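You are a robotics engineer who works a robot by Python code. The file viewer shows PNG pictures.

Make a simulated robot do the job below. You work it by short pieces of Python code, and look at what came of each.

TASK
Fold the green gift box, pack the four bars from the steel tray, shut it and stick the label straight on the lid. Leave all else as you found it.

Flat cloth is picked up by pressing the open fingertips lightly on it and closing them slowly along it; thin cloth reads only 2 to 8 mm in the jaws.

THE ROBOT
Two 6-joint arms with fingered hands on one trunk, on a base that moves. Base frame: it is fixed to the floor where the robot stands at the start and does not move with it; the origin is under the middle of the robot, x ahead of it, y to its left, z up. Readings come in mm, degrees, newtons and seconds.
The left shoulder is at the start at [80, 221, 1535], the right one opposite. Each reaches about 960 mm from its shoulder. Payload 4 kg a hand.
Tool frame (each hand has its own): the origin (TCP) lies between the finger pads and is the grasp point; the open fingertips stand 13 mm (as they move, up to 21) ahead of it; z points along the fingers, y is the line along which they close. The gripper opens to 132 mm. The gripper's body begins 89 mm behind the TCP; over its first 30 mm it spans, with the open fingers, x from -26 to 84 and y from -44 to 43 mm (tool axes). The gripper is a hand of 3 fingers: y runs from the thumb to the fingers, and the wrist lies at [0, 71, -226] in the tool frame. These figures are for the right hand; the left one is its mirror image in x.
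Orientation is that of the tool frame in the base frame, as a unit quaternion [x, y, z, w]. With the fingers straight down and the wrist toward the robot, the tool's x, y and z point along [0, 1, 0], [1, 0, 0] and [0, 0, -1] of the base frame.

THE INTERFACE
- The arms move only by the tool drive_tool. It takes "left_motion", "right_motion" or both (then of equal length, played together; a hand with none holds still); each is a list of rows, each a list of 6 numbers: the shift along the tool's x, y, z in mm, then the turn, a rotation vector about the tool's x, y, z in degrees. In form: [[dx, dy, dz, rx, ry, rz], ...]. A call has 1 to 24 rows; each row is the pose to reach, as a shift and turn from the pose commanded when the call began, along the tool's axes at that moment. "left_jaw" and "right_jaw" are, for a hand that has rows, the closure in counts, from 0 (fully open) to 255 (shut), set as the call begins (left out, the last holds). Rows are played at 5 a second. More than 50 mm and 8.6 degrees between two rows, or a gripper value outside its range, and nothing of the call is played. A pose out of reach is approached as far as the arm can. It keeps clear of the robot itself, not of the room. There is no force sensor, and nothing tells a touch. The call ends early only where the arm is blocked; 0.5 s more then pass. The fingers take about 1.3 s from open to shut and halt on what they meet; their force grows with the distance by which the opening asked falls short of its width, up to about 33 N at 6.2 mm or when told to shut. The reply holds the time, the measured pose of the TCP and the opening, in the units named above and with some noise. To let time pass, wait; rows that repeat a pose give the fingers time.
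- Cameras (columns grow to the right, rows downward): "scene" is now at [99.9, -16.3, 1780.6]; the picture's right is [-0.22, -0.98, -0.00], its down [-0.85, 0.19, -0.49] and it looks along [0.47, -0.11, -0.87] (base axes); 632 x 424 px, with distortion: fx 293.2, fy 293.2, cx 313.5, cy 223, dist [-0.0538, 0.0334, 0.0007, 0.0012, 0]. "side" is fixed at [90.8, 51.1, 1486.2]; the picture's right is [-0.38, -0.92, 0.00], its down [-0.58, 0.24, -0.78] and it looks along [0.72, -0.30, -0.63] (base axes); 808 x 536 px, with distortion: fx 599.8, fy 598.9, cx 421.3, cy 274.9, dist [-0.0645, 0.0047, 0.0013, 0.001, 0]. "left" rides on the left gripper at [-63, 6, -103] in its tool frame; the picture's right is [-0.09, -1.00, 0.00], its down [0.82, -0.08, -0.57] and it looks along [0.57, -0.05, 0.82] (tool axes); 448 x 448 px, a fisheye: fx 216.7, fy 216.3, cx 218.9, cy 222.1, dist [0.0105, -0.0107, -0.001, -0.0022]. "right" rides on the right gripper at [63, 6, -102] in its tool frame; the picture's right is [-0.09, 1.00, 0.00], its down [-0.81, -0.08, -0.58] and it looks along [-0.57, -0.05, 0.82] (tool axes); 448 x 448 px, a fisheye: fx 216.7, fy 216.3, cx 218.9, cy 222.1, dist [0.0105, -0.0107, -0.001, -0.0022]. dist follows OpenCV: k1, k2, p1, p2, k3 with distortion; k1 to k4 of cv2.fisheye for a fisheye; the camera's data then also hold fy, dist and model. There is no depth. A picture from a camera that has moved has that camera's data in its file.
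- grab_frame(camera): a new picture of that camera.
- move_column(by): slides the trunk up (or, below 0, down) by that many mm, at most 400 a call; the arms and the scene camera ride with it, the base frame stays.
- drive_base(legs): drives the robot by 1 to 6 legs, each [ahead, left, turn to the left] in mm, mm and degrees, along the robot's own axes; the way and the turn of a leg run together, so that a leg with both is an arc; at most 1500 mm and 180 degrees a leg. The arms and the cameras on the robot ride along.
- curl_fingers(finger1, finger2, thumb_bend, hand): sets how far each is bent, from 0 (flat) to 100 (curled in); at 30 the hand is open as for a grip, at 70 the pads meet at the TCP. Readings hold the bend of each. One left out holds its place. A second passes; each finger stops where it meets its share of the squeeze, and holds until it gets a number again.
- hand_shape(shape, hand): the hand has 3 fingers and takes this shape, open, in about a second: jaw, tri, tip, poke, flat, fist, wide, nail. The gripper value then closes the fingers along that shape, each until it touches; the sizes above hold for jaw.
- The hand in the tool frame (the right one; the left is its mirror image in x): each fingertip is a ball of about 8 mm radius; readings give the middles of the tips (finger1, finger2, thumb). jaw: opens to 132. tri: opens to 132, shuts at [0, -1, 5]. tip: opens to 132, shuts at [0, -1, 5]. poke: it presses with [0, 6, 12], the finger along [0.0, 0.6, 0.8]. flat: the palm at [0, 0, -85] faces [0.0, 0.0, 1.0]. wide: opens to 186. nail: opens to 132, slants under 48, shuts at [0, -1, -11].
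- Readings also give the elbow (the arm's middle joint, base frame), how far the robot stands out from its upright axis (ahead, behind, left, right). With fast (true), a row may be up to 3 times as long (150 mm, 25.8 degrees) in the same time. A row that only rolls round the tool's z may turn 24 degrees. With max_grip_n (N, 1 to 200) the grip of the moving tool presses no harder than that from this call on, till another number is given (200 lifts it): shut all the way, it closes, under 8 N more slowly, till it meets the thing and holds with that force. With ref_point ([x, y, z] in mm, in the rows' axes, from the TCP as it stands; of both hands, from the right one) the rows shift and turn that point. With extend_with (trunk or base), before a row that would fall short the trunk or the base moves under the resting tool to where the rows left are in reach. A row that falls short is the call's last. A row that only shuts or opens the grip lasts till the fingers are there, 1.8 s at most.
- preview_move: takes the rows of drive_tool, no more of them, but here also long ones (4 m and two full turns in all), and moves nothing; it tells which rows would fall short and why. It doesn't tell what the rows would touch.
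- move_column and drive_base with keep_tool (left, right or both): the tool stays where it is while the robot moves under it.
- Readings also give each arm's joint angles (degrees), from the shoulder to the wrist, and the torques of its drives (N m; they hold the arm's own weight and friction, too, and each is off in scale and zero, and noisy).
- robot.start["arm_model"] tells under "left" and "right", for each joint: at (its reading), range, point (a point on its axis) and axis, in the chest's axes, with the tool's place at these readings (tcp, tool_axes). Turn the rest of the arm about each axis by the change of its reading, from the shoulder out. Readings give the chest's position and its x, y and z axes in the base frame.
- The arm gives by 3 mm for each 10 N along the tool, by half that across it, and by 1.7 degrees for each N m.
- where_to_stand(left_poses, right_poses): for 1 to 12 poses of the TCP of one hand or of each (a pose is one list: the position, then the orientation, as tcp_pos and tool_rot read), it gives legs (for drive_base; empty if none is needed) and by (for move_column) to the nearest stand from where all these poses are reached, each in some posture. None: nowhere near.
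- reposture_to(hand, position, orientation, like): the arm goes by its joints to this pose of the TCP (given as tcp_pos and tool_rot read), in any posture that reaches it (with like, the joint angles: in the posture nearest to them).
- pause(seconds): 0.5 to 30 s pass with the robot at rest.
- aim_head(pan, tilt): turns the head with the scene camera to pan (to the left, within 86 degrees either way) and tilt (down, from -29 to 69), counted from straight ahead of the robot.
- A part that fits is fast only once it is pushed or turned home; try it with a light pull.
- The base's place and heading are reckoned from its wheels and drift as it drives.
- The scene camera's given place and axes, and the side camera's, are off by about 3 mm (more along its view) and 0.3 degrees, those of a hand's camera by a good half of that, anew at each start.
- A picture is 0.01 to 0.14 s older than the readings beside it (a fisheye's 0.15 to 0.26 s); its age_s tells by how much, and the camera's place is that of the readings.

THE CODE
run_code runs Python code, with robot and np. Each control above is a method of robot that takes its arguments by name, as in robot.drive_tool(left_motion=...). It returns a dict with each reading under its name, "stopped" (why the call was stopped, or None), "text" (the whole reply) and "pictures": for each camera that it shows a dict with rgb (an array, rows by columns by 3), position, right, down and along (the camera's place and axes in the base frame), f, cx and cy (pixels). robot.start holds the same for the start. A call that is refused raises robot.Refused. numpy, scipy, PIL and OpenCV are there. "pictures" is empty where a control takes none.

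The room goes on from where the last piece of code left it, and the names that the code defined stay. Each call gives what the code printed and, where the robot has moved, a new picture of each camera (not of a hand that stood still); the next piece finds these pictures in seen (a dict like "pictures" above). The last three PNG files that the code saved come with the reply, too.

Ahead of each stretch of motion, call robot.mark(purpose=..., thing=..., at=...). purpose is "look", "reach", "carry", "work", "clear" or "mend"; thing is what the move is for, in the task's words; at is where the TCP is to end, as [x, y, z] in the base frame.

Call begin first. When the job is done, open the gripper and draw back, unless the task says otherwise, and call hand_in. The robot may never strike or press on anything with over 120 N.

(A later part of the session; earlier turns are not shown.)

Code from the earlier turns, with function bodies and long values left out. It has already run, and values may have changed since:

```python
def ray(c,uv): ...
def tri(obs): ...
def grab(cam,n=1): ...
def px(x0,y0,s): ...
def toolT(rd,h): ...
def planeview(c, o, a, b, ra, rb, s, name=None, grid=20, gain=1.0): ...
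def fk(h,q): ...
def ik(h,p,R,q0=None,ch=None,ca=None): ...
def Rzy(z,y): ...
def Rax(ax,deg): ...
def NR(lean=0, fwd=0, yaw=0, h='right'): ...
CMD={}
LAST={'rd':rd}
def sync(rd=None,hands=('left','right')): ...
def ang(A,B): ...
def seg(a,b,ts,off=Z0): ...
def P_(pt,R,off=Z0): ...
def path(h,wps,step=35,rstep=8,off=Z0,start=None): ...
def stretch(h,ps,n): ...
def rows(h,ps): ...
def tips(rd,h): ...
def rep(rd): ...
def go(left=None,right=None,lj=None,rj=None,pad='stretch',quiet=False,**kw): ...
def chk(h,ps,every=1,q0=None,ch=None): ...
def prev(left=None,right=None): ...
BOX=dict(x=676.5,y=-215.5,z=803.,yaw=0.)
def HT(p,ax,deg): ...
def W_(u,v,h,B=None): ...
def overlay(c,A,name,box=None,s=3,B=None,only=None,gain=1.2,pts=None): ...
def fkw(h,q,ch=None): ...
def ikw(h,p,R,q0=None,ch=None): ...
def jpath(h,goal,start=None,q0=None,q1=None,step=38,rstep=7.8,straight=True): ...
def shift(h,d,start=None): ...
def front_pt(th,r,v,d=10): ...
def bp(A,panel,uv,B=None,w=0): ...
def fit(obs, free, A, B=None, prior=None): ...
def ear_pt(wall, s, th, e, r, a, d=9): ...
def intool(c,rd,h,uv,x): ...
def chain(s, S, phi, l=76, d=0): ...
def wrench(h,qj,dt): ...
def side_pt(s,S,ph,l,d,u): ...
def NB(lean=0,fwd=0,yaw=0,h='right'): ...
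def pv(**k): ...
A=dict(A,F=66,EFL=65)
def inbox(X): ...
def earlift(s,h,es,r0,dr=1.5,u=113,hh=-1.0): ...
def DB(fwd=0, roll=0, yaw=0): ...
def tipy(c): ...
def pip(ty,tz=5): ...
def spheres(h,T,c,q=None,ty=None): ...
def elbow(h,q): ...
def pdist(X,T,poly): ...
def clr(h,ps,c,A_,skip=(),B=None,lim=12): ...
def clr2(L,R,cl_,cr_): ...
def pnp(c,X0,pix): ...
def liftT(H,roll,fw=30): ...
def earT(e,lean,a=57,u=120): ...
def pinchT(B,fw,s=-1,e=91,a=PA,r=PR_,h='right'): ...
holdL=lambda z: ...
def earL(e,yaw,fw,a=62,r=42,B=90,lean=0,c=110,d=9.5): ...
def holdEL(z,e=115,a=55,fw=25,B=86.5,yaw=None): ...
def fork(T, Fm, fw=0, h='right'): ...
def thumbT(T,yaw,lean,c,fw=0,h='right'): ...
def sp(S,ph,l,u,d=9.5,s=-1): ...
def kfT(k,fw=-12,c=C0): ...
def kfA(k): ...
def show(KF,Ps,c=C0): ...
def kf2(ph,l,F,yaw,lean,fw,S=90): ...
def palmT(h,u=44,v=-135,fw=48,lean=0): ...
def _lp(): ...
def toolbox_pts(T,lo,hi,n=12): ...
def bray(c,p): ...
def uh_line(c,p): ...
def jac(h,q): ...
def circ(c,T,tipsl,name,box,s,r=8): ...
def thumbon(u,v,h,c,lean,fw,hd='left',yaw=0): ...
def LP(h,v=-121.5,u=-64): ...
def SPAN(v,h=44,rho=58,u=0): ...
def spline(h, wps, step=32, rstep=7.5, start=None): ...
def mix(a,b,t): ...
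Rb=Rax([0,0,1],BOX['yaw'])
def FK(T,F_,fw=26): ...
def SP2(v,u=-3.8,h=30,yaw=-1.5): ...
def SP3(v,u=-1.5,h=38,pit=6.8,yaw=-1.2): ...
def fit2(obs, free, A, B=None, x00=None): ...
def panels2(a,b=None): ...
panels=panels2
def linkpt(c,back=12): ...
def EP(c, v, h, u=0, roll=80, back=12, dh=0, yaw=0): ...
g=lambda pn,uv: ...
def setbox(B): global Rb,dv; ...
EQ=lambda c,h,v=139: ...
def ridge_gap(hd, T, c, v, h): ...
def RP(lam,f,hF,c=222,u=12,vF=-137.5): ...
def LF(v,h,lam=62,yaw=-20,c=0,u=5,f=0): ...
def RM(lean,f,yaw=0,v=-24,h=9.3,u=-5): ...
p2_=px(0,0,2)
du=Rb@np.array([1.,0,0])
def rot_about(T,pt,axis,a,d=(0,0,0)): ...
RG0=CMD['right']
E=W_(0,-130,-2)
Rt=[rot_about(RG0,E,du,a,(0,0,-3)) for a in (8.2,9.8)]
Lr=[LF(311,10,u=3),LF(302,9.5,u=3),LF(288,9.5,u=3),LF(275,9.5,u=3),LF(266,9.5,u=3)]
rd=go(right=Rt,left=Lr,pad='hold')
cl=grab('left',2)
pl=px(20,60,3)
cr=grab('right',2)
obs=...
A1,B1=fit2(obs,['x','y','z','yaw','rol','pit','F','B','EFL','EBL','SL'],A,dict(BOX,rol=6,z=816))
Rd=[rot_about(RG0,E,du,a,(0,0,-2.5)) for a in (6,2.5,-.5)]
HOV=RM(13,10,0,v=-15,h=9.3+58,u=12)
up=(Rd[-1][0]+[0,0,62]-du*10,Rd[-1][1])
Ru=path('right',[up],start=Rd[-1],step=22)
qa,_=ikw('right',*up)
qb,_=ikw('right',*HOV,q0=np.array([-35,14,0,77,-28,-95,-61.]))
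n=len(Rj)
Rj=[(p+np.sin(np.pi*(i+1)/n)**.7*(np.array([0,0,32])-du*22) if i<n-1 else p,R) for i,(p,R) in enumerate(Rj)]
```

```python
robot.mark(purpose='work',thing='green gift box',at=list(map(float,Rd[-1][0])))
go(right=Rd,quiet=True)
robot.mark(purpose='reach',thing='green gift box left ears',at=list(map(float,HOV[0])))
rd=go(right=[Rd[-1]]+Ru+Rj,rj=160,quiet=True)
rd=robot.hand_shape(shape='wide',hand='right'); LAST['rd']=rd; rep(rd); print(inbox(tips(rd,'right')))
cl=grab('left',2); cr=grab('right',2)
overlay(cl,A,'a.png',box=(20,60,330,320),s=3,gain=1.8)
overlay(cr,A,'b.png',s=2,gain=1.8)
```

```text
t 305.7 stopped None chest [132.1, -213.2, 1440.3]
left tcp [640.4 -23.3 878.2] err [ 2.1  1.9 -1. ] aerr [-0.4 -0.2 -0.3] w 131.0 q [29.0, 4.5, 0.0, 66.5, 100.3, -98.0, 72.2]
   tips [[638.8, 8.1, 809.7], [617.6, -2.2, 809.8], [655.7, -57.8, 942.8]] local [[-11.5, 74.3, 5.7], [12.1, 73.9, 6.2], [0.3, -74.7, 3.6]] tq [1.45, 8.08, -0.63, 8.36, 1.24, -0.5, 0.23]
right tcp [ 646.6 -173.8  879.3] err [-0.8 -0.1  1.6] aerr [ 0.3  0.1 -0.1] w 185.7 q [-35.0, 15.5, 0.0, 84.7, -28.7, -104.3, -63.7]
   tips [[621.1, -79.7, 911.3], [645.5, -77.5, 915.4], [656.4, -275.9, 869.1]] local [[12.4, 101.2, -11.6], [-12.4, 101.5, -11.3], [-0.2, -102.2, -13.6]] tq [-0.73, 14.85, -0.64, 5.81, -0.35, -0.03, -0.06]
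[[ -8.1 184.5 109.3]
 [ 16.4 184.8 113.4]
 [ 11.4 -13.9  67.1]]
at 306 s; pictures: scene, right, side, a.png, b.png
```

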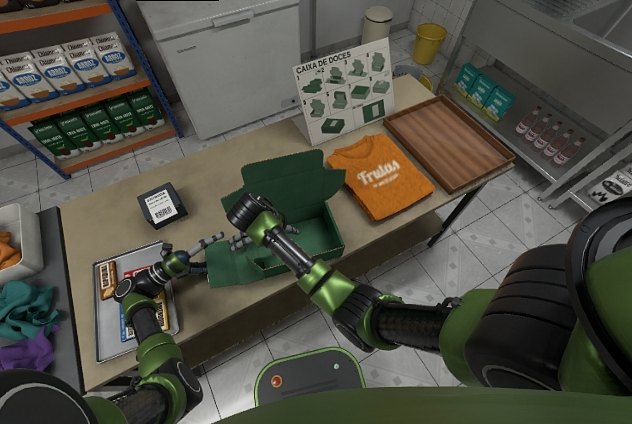

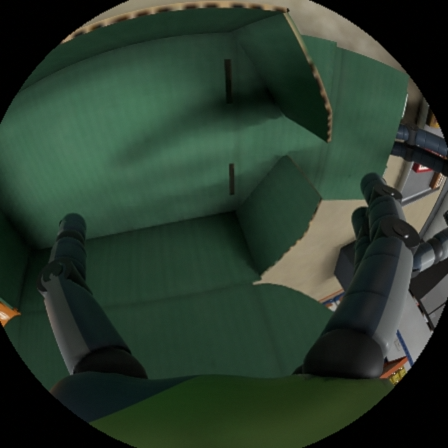

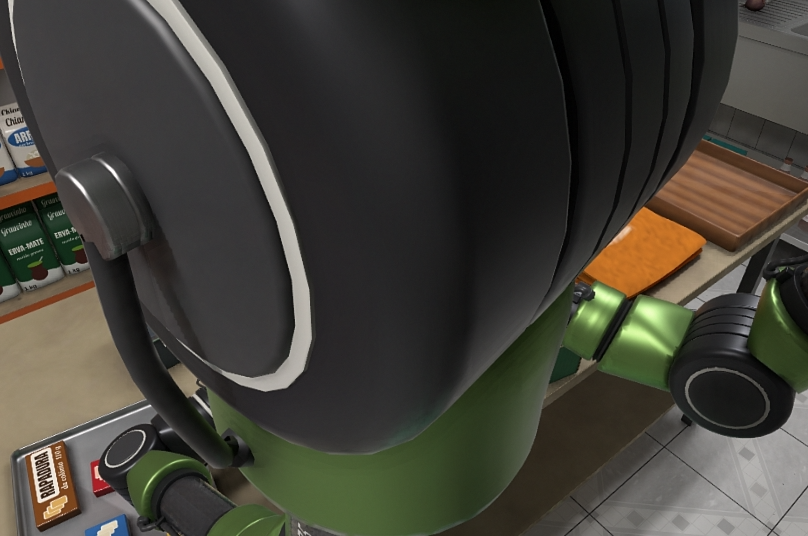

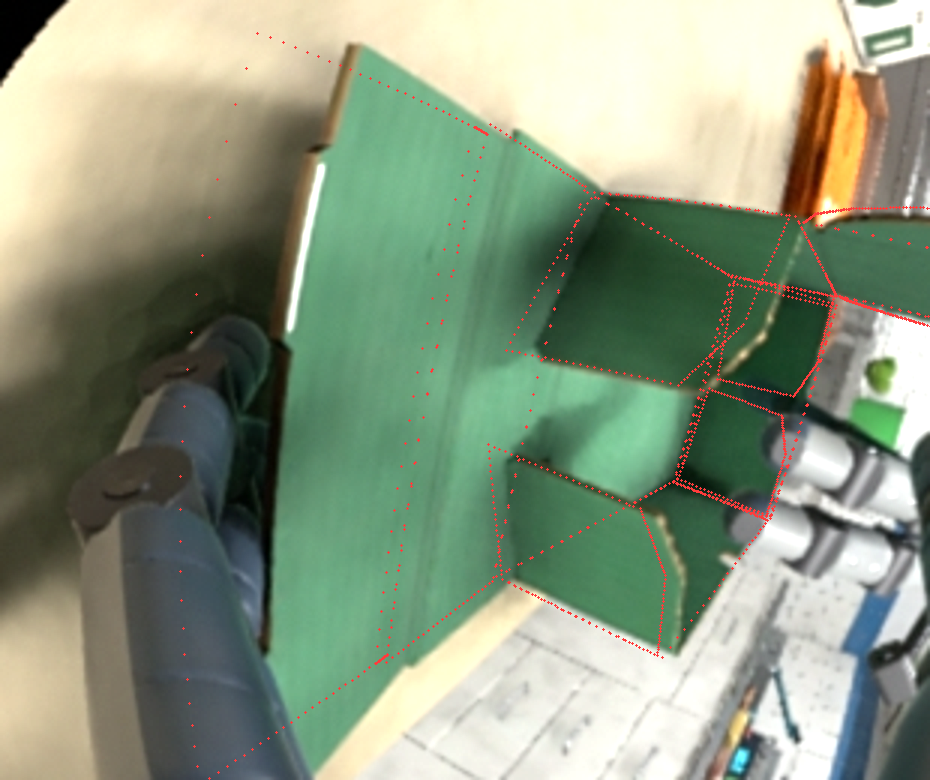

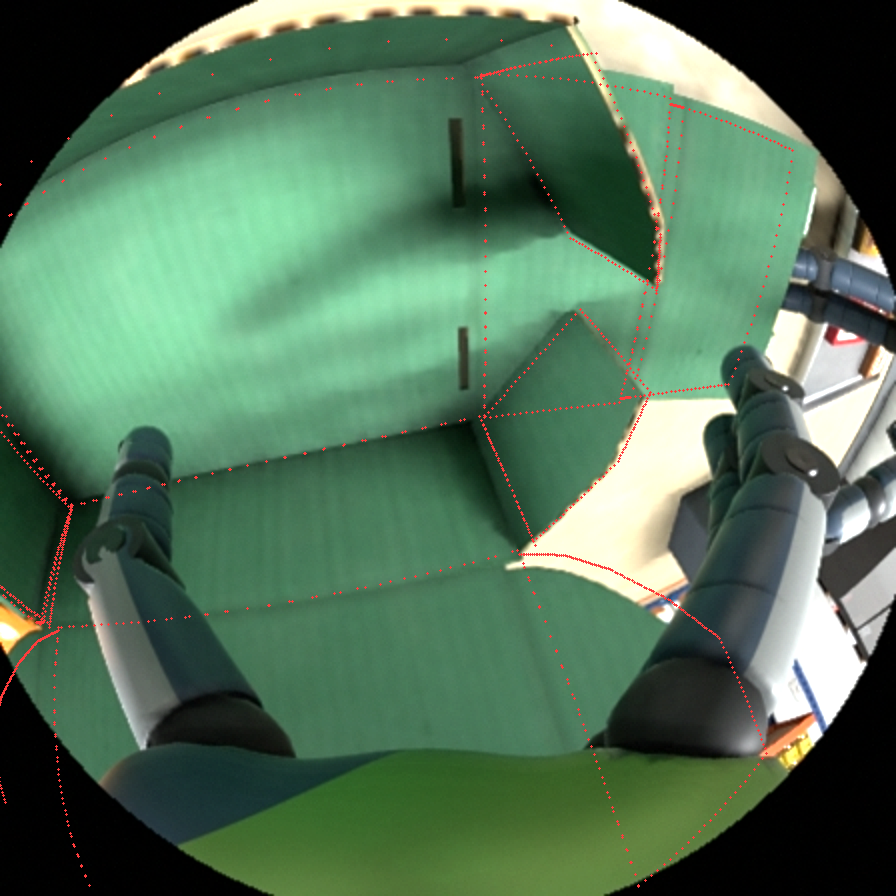

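```python
obs=[(cr,'base',(-80,124),p2_(463,63)),(cr,'base',(80,124),p2_(470,420)),(cr,'base',(80,-120),p2_(70,503)),(cr,'base',(-61,121.5),p2_(455,119)),(cr,'base',(-27,121.5),p2_(459,207)),(cr,'base',(27,121.5),p2_(463,328)),(cr,'base',(61,121.5),p2_(463,390)),
(cr,'EFL',(-143,202),p2_(657,287)),(cr,'EBL',(143,202),p2_(645,398)),(cr,'B',(160,125),p2_(525,548)),(cr,'F',(-160,125),p2_(575,20)),(cr,'SL',(-85,207.5),p2_(673,85)),(cr,'IL',(-75,291),p2_(818,148)),
(cl,'IL',(75,291),pl(355,45)),(cl,'SL',(85,207.5),pl(517,130)),(cl,'SL',(-85,207.5),pl(413,665)),(cl,'base',(82,126),pl(607,195)),(cl,'base',(-82,126),pl(510,583)),(cl,'F',(-160,125),pl(678,655)),
(cl,'EBL',(143,202),pl(712,388)),(cl,'EFL',(-143,202),pl(660,515)),(cl,'EBL',(90,202),pl(540,345)),(cl,'EFL',(-90,202),pl(512,460))]
A1,B1=fit2(obs,['x','y','z','yaw','rol','F','B','EFL','EBL','SL','IL'],A,dict(BOX,rol=1))
setbox(B1); A.update(A1); du=Rb@np.array([1.,0,0])
PP=panels(A1,B1); print(inbox(np.array([g('IL',(0,291)),g('EFL',(-143,202)),g('EFL',(-100,202)),g('EBL',(143,202)),g('EBL',(100,202))])), inbox(tips(rd,'left')), inbox(tips(rd,'right')))
overlay(cr,A1,'b.png',s=2,gain=1.8,B=B1)
```

```text
{'x': 642.4, 'y': -268.8, 'z': 804.0, 'yaw': 4.8, 'rol': 1.3, 'F': 88.3, 'B': 85.0, 'EFL': 58.7, 'EBL': 50.0, 'SL': 6.7, 'IL': 9.4} rms 1.46 max 4.6
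[[  0.  286.6  39.7]
 [-17.1 163.6  69.6]
 [-15.8 164.5  26.6]
 [ 27.6 173.   72.7]
 [ 23.9 173.9  29.9]] [[ 19.8 276.3   7.7]
 [ -2.3 267.8   7.8]
 [ 31.  209.2 140.8]] [[ -5.3 190.2 109.3]
 [ 19.2 190.4 113.4]
 [ 13.4  -8.3  67.1]]
at 306 s; pictures: b.png
```

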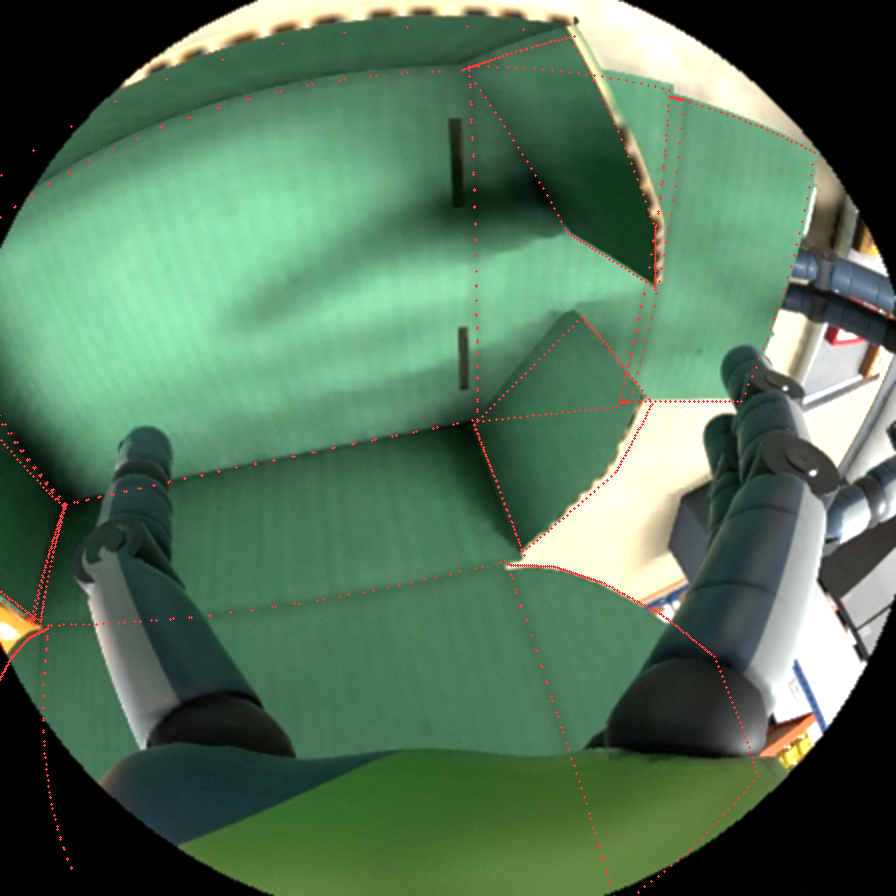

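```python
def RM(lean,f,yaw=0,v=-9,h=1.5,u=22): return P_(W_(u,v,h),NB(-lean,f,yaw,'left'),[0,-102.5,-14])
ps=path('right',[RM(16,10,h=40),RM(16,10,h=14),(*RM(16,10),6)],step=20); chk('right',ps)
robot.mark(purpose='reach',thing='green gift box left ears',at=list(map(float,ps[-1][0])))
rd=go(right=ps,max_grip_n=20); print(inbox(tips(rd,'right')),rd['right_bend'])
robot.mark(purpose='work',thing='green gift box left ears',at=list(map(float,ps[-1][0])))
rd=robot.curl_fingers(finger2=47,hand='right'); LAST['rd']=rd; print(inbox(tips(rd,'right')),rd['right_bend'],rd['right_fingertips'])
cl=grab('left',2); cr=grab('right',2)
overlay(cl,None,'a.png',box=(20,60,330,320),s=3,gain=1.8)
overlay(cr,None,'b.png',s=2,gain=1.8)
```

```text
right 7 rows; worst 0.0 qmin [ -34.    15.9    0.    73.2  -27.3 -101.   -63.3] qmax [-33.1  16.3   0.   81.8 -25.6 -92.5 -60.3] end [-33.1  16.3   0.   73.2 -25.6 -92.5 -60.3]
t 307.6 stopped None chest [130.5, -213.3, 1439.9]
left tcp [639.9 -23.3 878.4] err [ 1.6  1.9 -0.8] aerr [-0.1 -0.1 -0.3] w 131.0 q [29.0, 4.6, 0.0, 66.4, 100.2, -98.1, 72.1]
   tips [[638.2, 8.5, 810.1], [615.1, -0.1, 810.0], [655.3, -58.2, 942.7]] local [[-11.5, 74.3, 5.7], [13.1, 75.1, 4.3], [0.3, -74.7, 3.6]] tq [0.99, 8.36, -0.72, 8.45, 1.31, -0.59, 0.3]
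right tcp [ 653.2 -176.6  822.3] err [-0.7 -2.5  4.2] aerr [-1.4 -0.3 -0.2] w 184.3 q [-33.8, 15.9, 0.0, 74.5, -27.1, -94.1, -60.1]
   tips [[626.7, -82.5, 857.1], [649.9, -81.0, 861.8], [663.7, -279.2, 810.3]] local [[12.0, 102.4, -12.2], [-11.7, 102.0, -12.8], [0.4, -102.9, -14.2]] tq [-2.08, 12.64, -0.75, 3.37, 1.09, 0.4, 0.0]
[[  0.1 187.   55.1]
 [ 23.3 186.5  59.8]
 [ 20.3 -12.2   8.3]] [2.0, 2.0, 22.0]
[[ -0.2 185.6  55.5]
 [ 24.5 181.8  55.7]
 [ 22.7 -11.    7.3]] [2.0, 6.0, 25.0] [[12.0, 102.4, -12.2], [-12.3, 97.5, -9.1], [-0.7, -100.9, -13.1]]
at 309 s; pictures: scene, right, side, a.png, b.png
```

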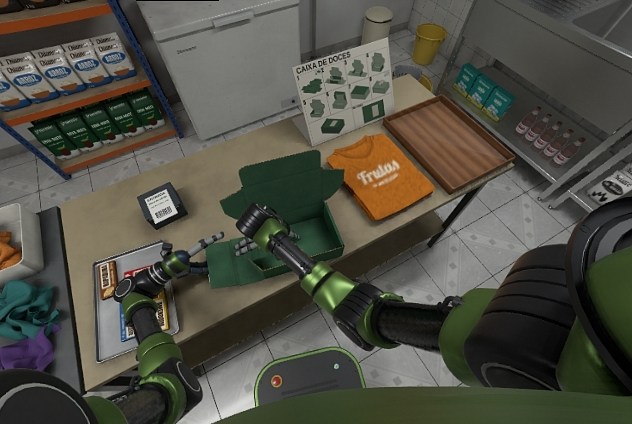

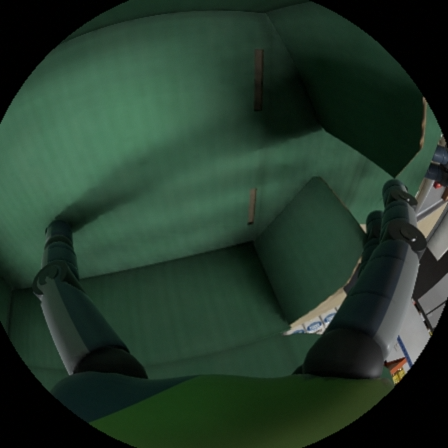

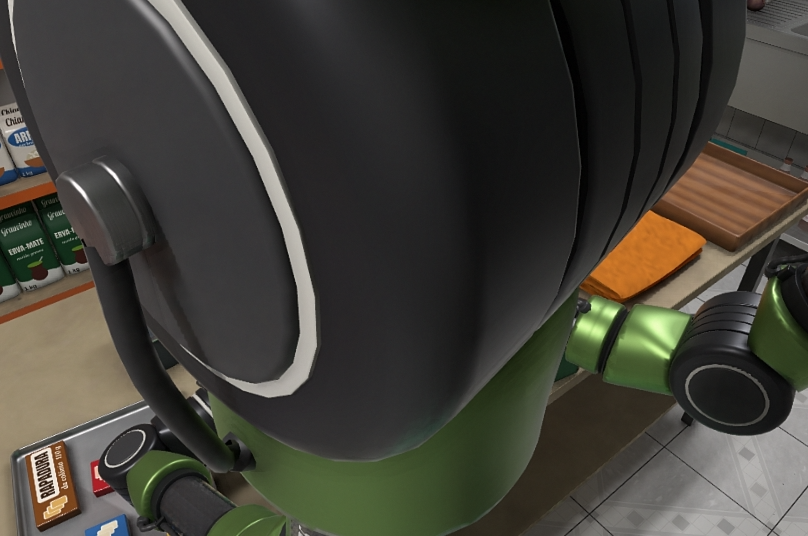

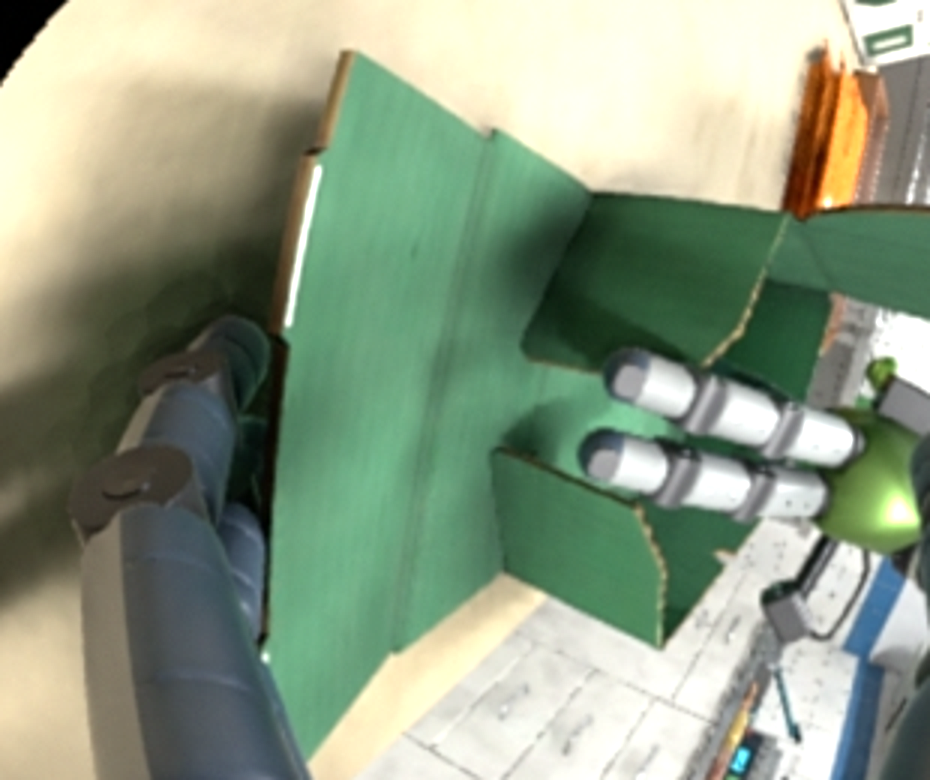

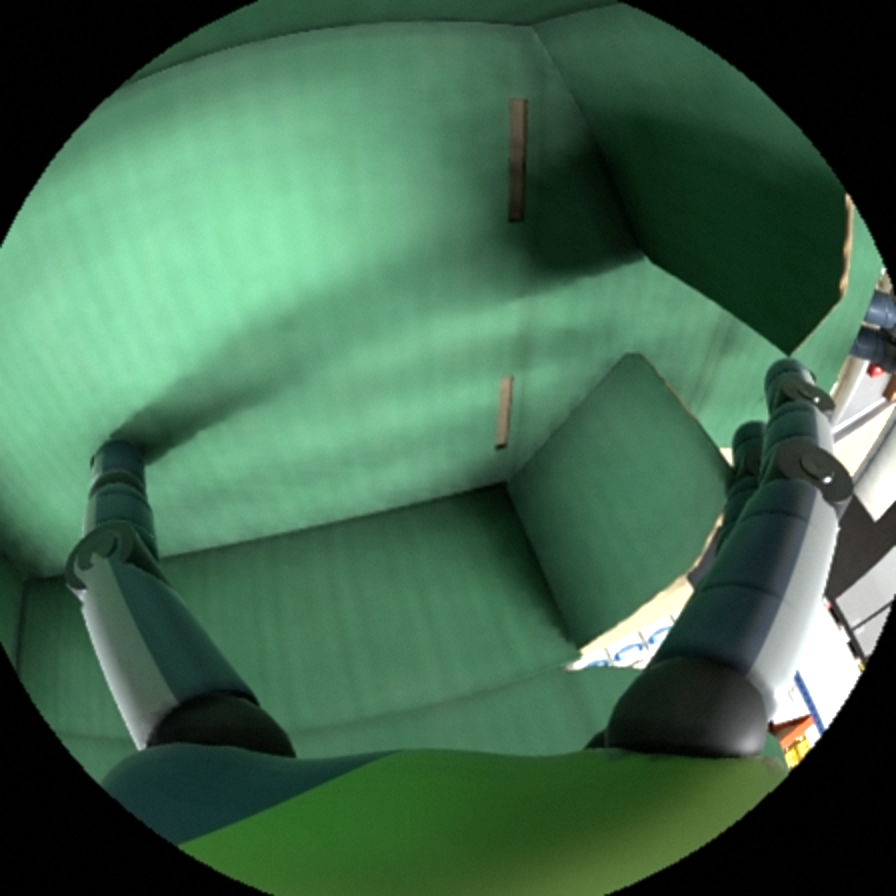

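```python
print([l for l in rd['text'].split('\n') if l.startswith('right_') or 'stop' in l])
rd=robot.pause(seconds=.5); LAST['rd']=rd; print(rd['right_bend'],rd['right_fingertips'],rd['right_width'],inbox(tips(rd,'right')))
```

```text
['right_tcp_pos: [653.8, -177.7, 822.2]', 'right_tool_rot: [-0.056, 0.986, 0.133, 0.084]', 'right_width: 187.7', 'right_shape: fingers', 'right_bend: [2.0, 6.0, 25.0]', 'right_fingertips: [[12.0, 102.4, -12.2], [-12.3, 97.5, -9.1], [-0.7, -100.9, -13.1]]', 'right_joint angles: [-33.7, 15.7, 0.0, 75.0, -26.9, -93.8, -60.3]', 'right_joint torques: [-1.52, 11.79, -0.46, 2.51, 0.8, 0.48, 0.12]', 'right_elbow: [319.1, -359.0, 1093.1]']
[2.0, 6.0, 25.0] [[12.0, 102.4, -12.2], [-12.3, 97.5, -9.1], [-0.7, -100.9, -13.1]] 187.7 [[ -0.1 185.5  55.5]
 [ 24.6 181.7  55.7]
 [ 22.8 -11.    7.3]]
at 309 s; pictures: scene, side
```

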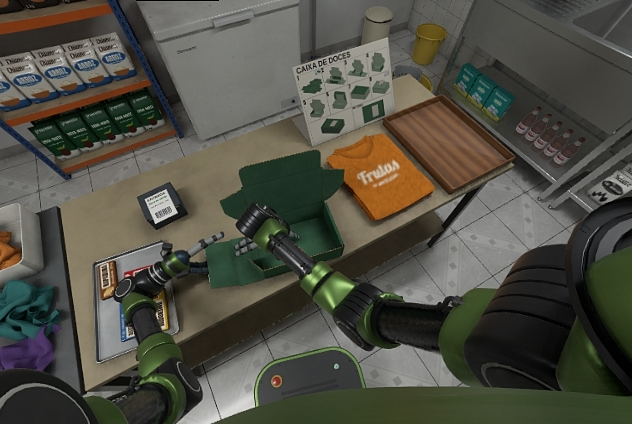

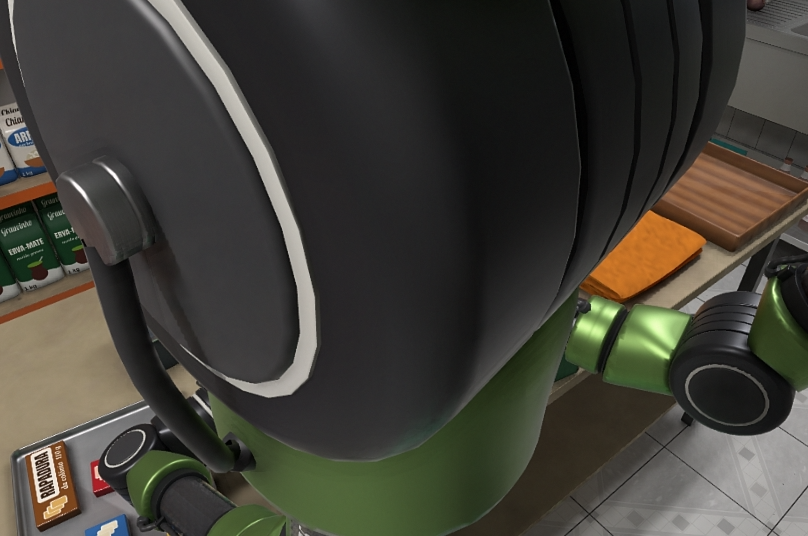

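```python
ps=[RM(21.5,10,1),RM(21.5,10,4),RM(20.5,10,5.5)]
robot.mark(purpose='mend',thing='green gift box left ears',at=list(map(float,ps[-1][0])))
rd=go(right=ps,quiet=True); print(inbox(tips(rd,'right')),rd['right_bend'])
rd=robot.curl_fingers(finger2=47,hand='right'); LAST['rd']=rd; print(inbox(tips(rd,'right')),rd['right_bend'],rd['right_fingertips'])
cl=grab('left',2); cr=grab('right',2)
overlay(cl,None,'a.png',box=(20,60,330,320),s=3,gain=1.8)
overlay(cr,None,'b.png',s=2,gain=1.8)
```

```text
[[ 15.9 182.1  68.3]
 [ 40.7 172.7  62.5]
 [ 21.  -11.1   6.5]] [2.0, 12.0, 26.0]
[[ 16.  182.5  68.8]
 [ 41.6 140.9  36.6]
 [ 22.  -11.    6.2]] [2.0, 42.0, 27.0] [[12.0, 102.4, -12.2], [-11.2, 53.6, 10.2], [-0.6, -100.6, -12.0]]
at 312 s; pictures: scene, right, side, a.png, b.png
```

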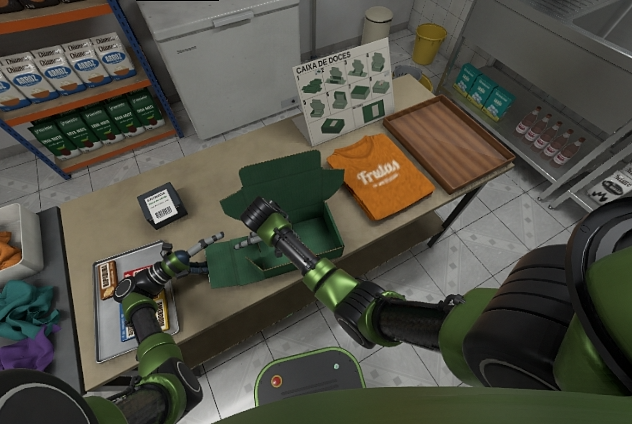

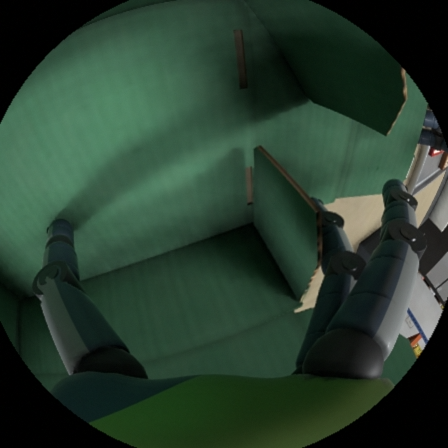

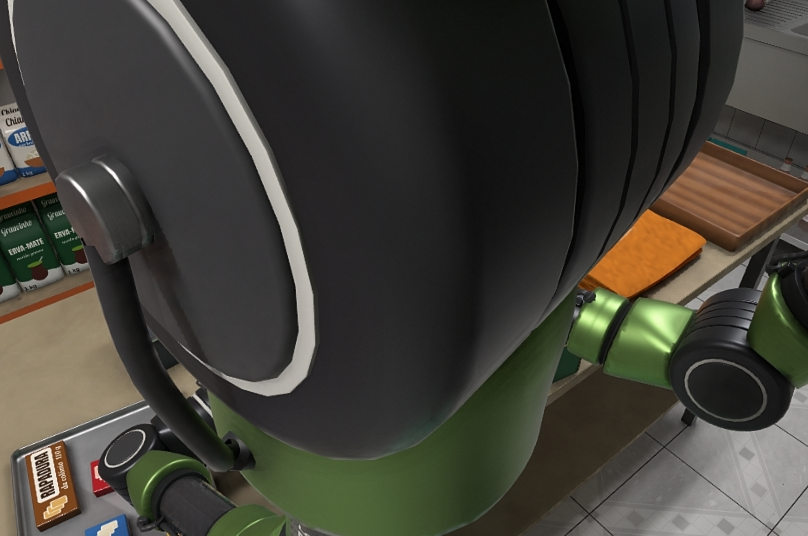

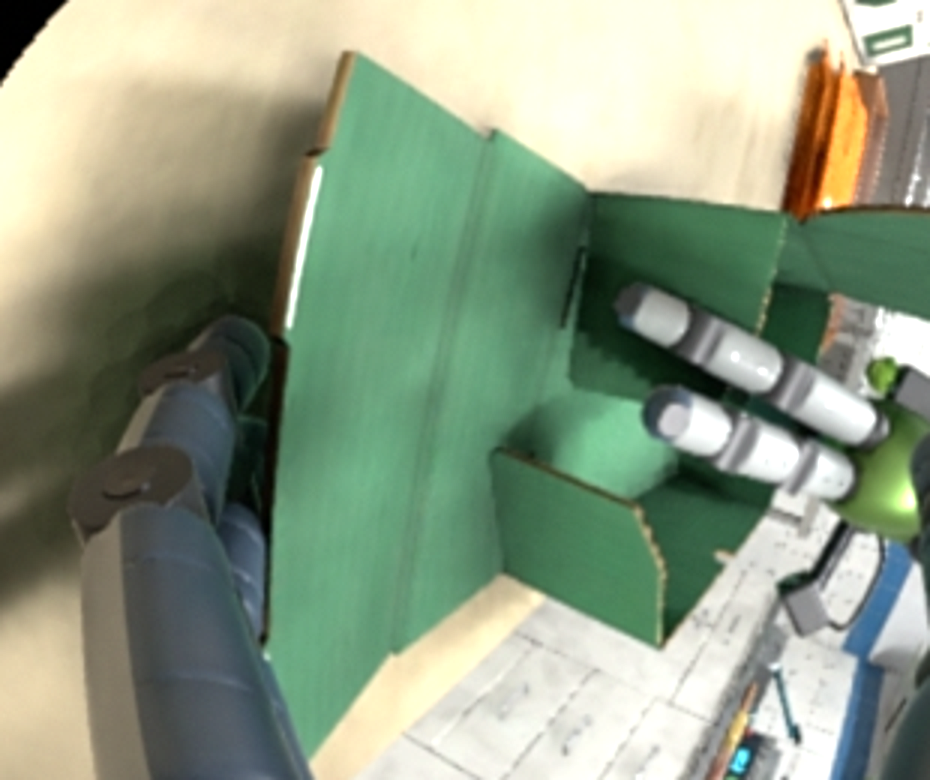

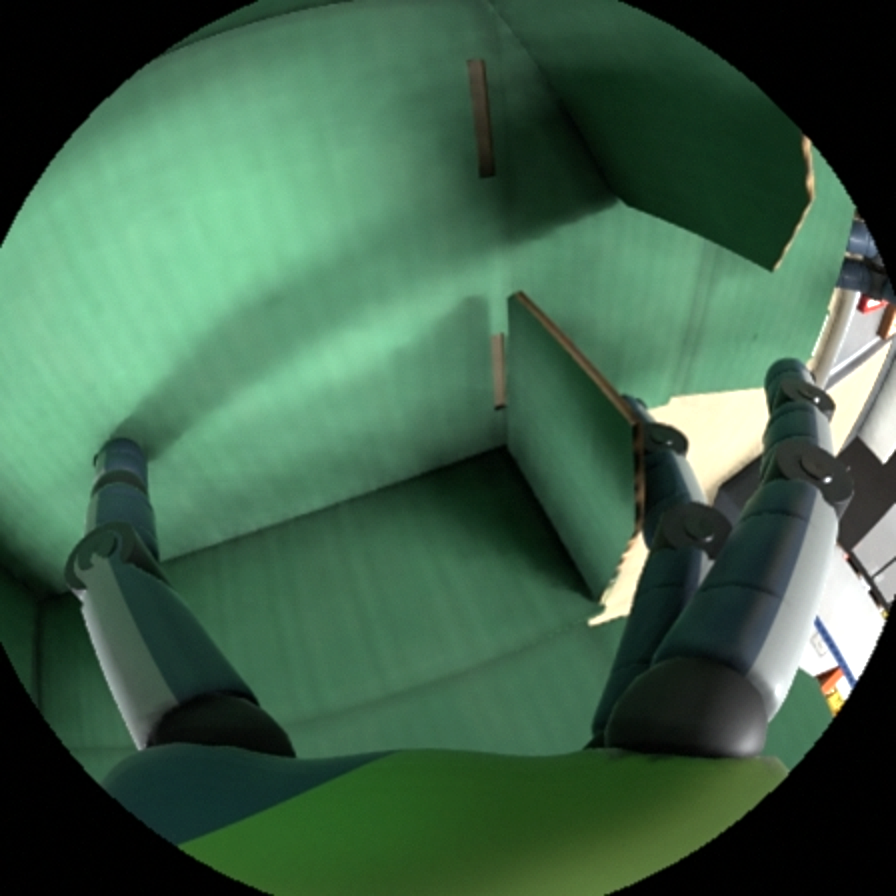

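```python
ps=[RM(20.5,10,1),RM(20,10,-4)]
robot.mark(purpose='work',thing='green gift box left ears',at=list(map(float,ps[-1][0])))
rd=go(right=ps,quiet=True); print(inbox(tips(rd,'right')),rd['right_bend'])
rd=robot.curl_fingers(finger1=48,hand='right'); LAST['rd']=rd; print(inbox(tips(rd,'right')),rd['right_bend'],rd['right_fingertips'])
cl=grab('left',2); cr=grab('right',2)
overlay(cl,None,'a.png',box=(20,60,330,320),s=3,gain=1.8)
overlay(cr,None,'b.png',s=2,gain=1.8)
```

```text
[[-14.5 179.6  67.6]
 [ 18.9 140.5  35.3]
 [ 22.2 -11.1   7.2]] [2.0, 43.0, 27.0]
[[ -5.2 149.1  36.9]
 [ 20.2 140.8  36.6]
 [ 23.3  -9.2   7.6]] [36.0, 43.0, 28.0] [[11.8, 62.7, 8.9], [-12.5, 51.6, 10.2], [-0.1, -99.1, -11.7]]
at 314 s; pictures: scene, right, side, a.png, b.png
```

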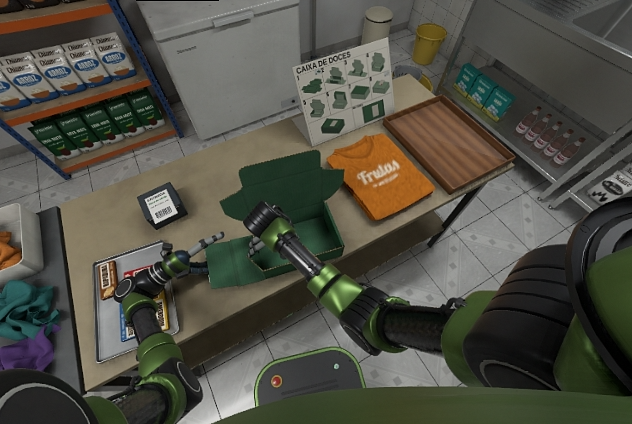

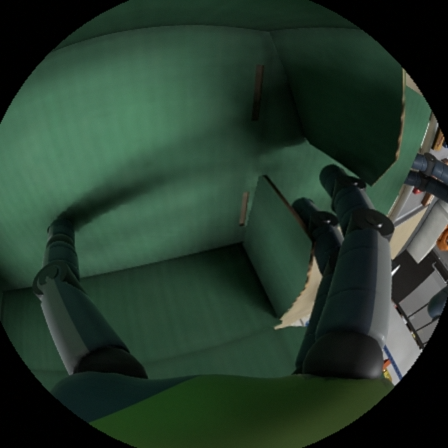

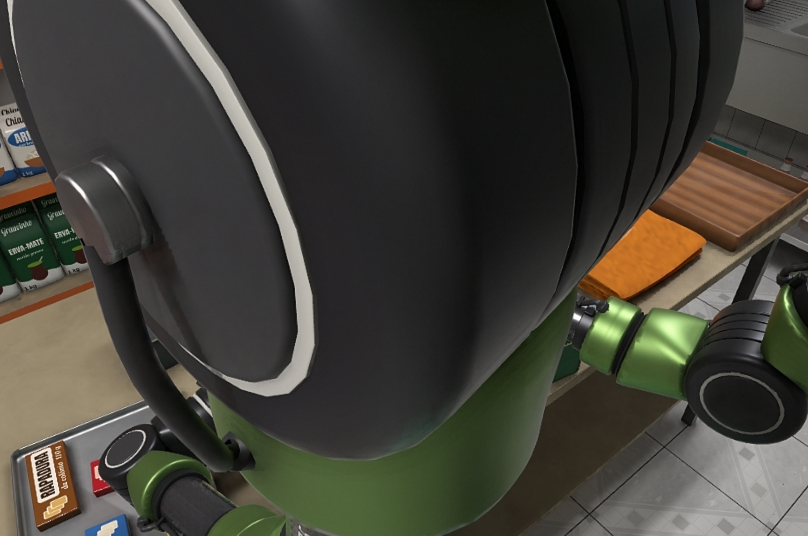

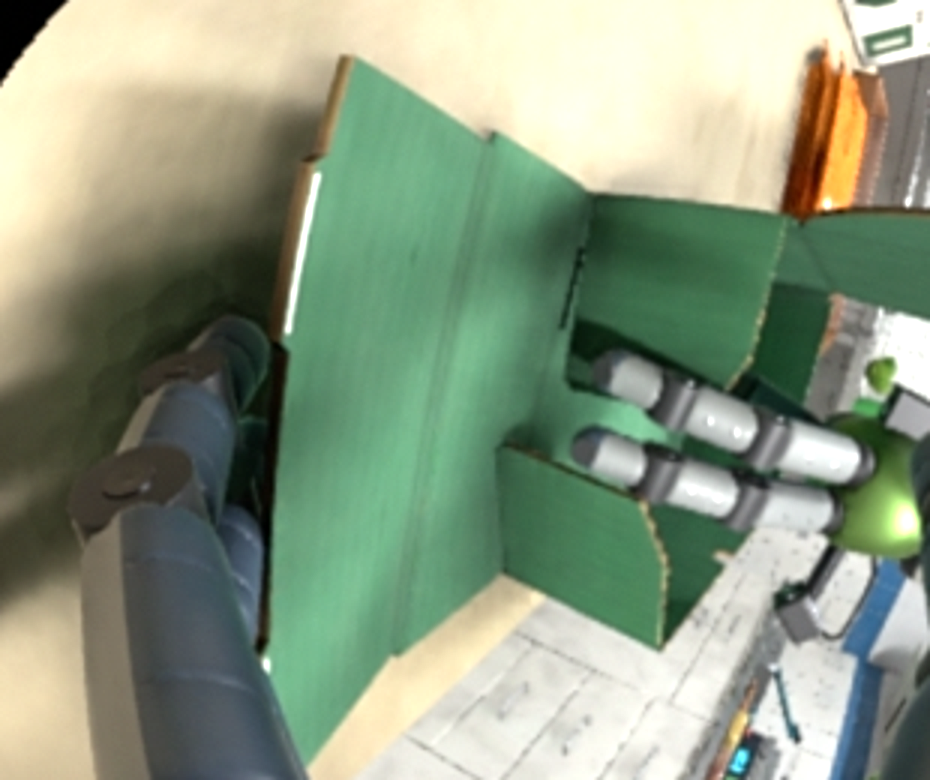

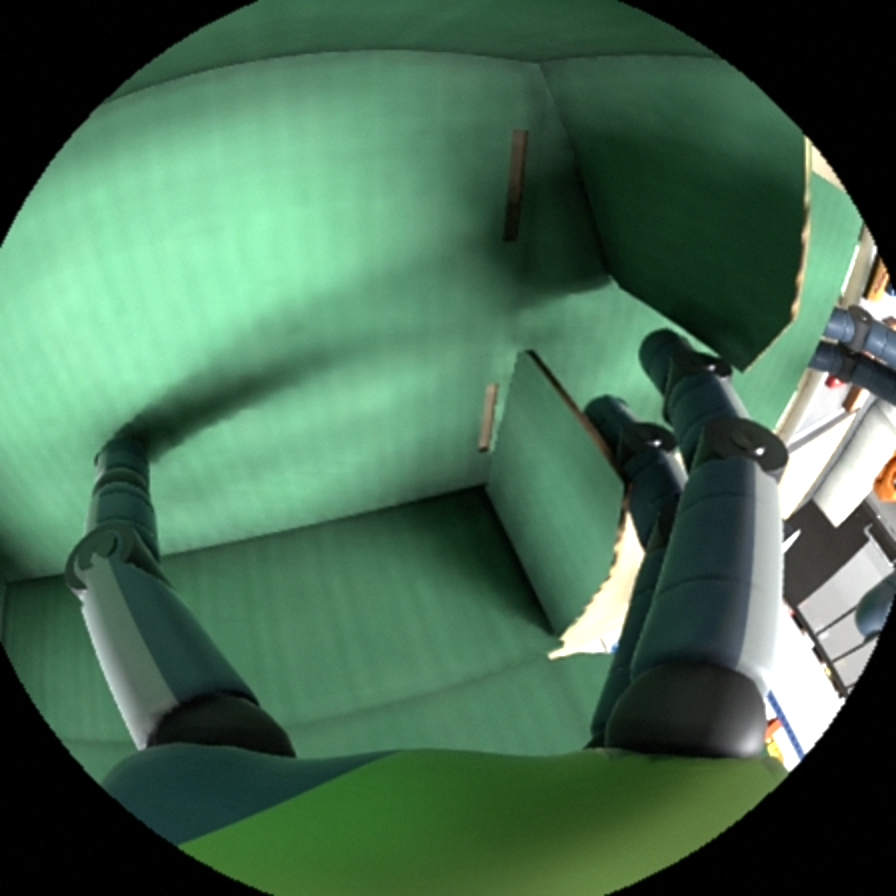

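```python
obs=[(cr,'base',(-80,124),p2_(540,63)),(cr,'base',(80,124),p2_(485,486)),(cr,'base',(-61,121.5),p2_(520,130)),(cr,'base',(-27,121.5),p2_(510,240)),(cr,'base',(27,121.5),p2_(492,385)),(cr,'base',(61,121.5),p2_(484,450)),
(cr,'EFL',(-143,202),p2_(742,370)),(cr,'EBL',(143,202),p2_(625,485)),(cr,'B',(160,125),p2_(563,640)),(cr,'EBL',(90,202),p2_(531,352)),(cr,'EFL',(-90,202),p2_(612,278)),
(cl,'IL',(75,291),pl(348,57)),(cl,'SL',(85,207.5),pl(494,133)),(cl,'SL',(-85,207.5),pl(396,656)),(cl,'base',(82,126),pl(592,195)),(cl,'base',(-82,126),pl(502,575)),(cl,'F',(-160,125),pl(662,648)),
(cl,'EBL',(143,202),pl(730,388)),(cl,'EFL',(-143,202),pl(646,503)),(cl,'EBL',(90,202),pl(570,381)),(cl,'EFL',(-90,202),pl(503,447))]
A1,B1=fit2(obs,['x','y','yaw','F','B','EFL','EBL','SL','IL'],A,dict(BOX))
PP=panels(A1,B1); print(inbox(np.array([g('IL',(0,291)),g('EFL',(-143,202)),g('EFL',(-100,202)),g('EBL',(143,202)),g('EBL',(100,202))])))
p,R=toolT(rd,'right'); Tp=tips(rd,'right')
overlay(cl,A1,'a.png',box=(170,140,300,260),s=8,gain=1.8,B=B1,pts=Tp[:2],only=['EFL','EBL'])
def tri(obs):
    M=np.zeros((3,3)); b=np.zeros(3)
    for c,q in obs: d=ray(c,q); Pm=np.eye(3)-np.outer(d,d); M+=Pm; b+=Pm@c['position']
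    return np.linalg.solve(M,b)
print('far tip',inbox(tri([(cl,pl(615,372)),(cr,p2_(607,417))])),'near tip',inbox(tri([(cl,pl(595,450)),(cr,p2_(665,352))])))
```

```text
{'x': 641.9, 'y': -270.4, 'yaw': 5.0, 'F': 89.0, 'B': 82.9, 'EFL': 60.6, 'EBL': 89.4, 'SL': 6.7, 'IL': 13.1} rms 2.45 max 13.1
[[ -1.6 284.3  36.1]
 [-16.2 161.1  63.2]
 [-15.4 161.1  20.2]
 [ 11.2 124.2  71. ]
 [  5.9 124.2  28.3]]
far tip [[ 18.2 144.1  36.4]] near tip [[ -8.4 154.2  40.8]]
at 314 s; pictures: a.png
```

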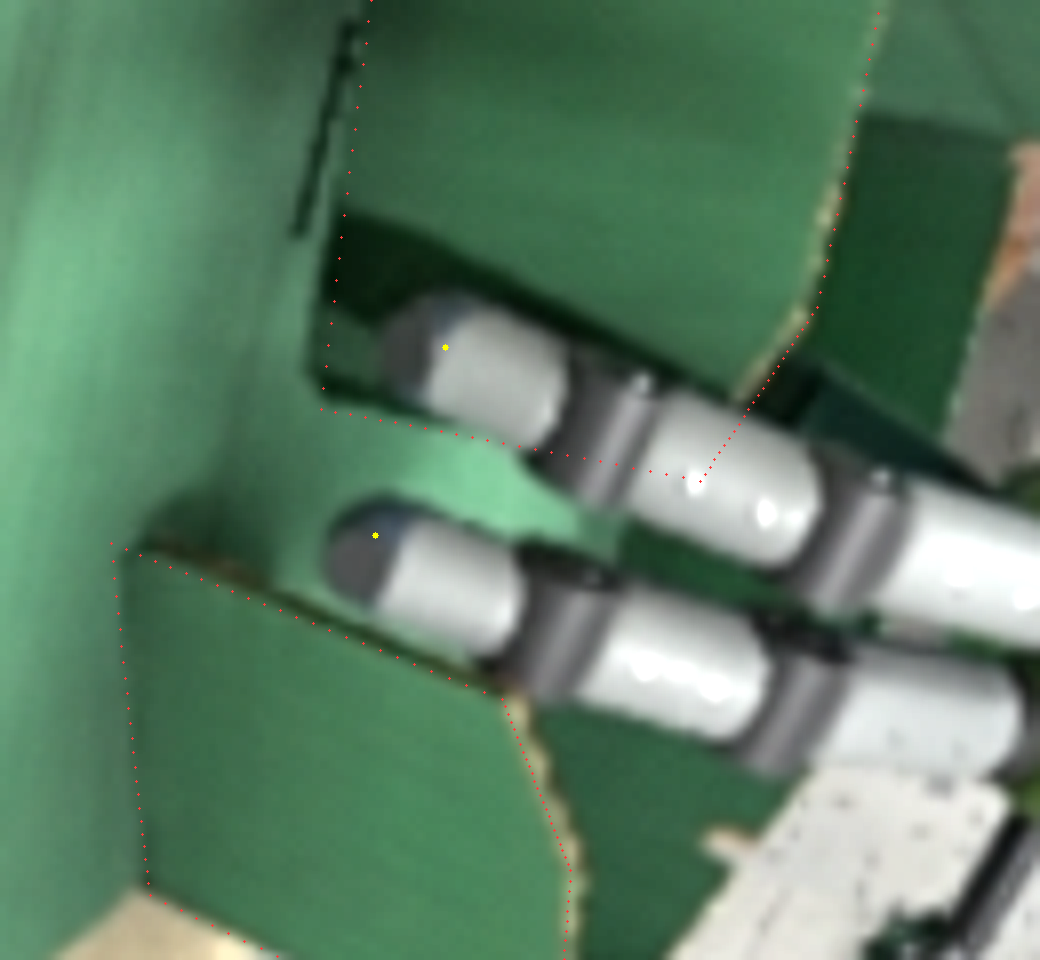

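```python
ps=[RM(20,10,-7.3)]
robot.mark(purpose='mend',thing='green gift box left ears',at=list(map(float,ps[-1][0])))
rd=robot.curl_fingers(finger1=3,hand='right'); LAST['rd']=rd; print(inbox(tips(rd,'right')),rd['right_bend'])
rd=go(right=ps,quiet=True); print(inbox(tips(rd,'right')),rd['right_bend'])
assert inbox(tips(rd,'right'))[0,1]>171
rd=robot.curl_fingers(finger1=48,hand='right'); LAST['rd']=rd; print(inbox(tips(rd,'right')),rd['right_bend'],rd['right_fingertips'])
cl=grab('left',1); cr=grab('right',1)
overlay(cl,None,'a.png',box=(170,140,300,280),s=7,gain=1.8)
overlay(cr,None,'b.png',s=2,gain=1.8)
```

```text
[[-13.3 179.7  66.5]
 [ 19.9 136.9  36.9]
 [ 23.4  -9.2   7.6]] [1.0, 45.0, 28.0]
[[-24.2 177.6  68. ]
 [ 10.9 137.   36.6]
 [ 21.9  -8.7   7.5]] [1.0, 45.0, 28.0]
[[-19.1 172.5  60.3]
 [ 12.8 139.   40.2]
 [ 23.4  -6.2   8.4]] [11.0, 45.0, 28.0] [[11.7, 91.2, -2.6], [-12.2, 48.1, 8.3], [-0.1, -99.1, -11.7]]
at 317 s; pictures: scene, right, side, a.png, b.png
```

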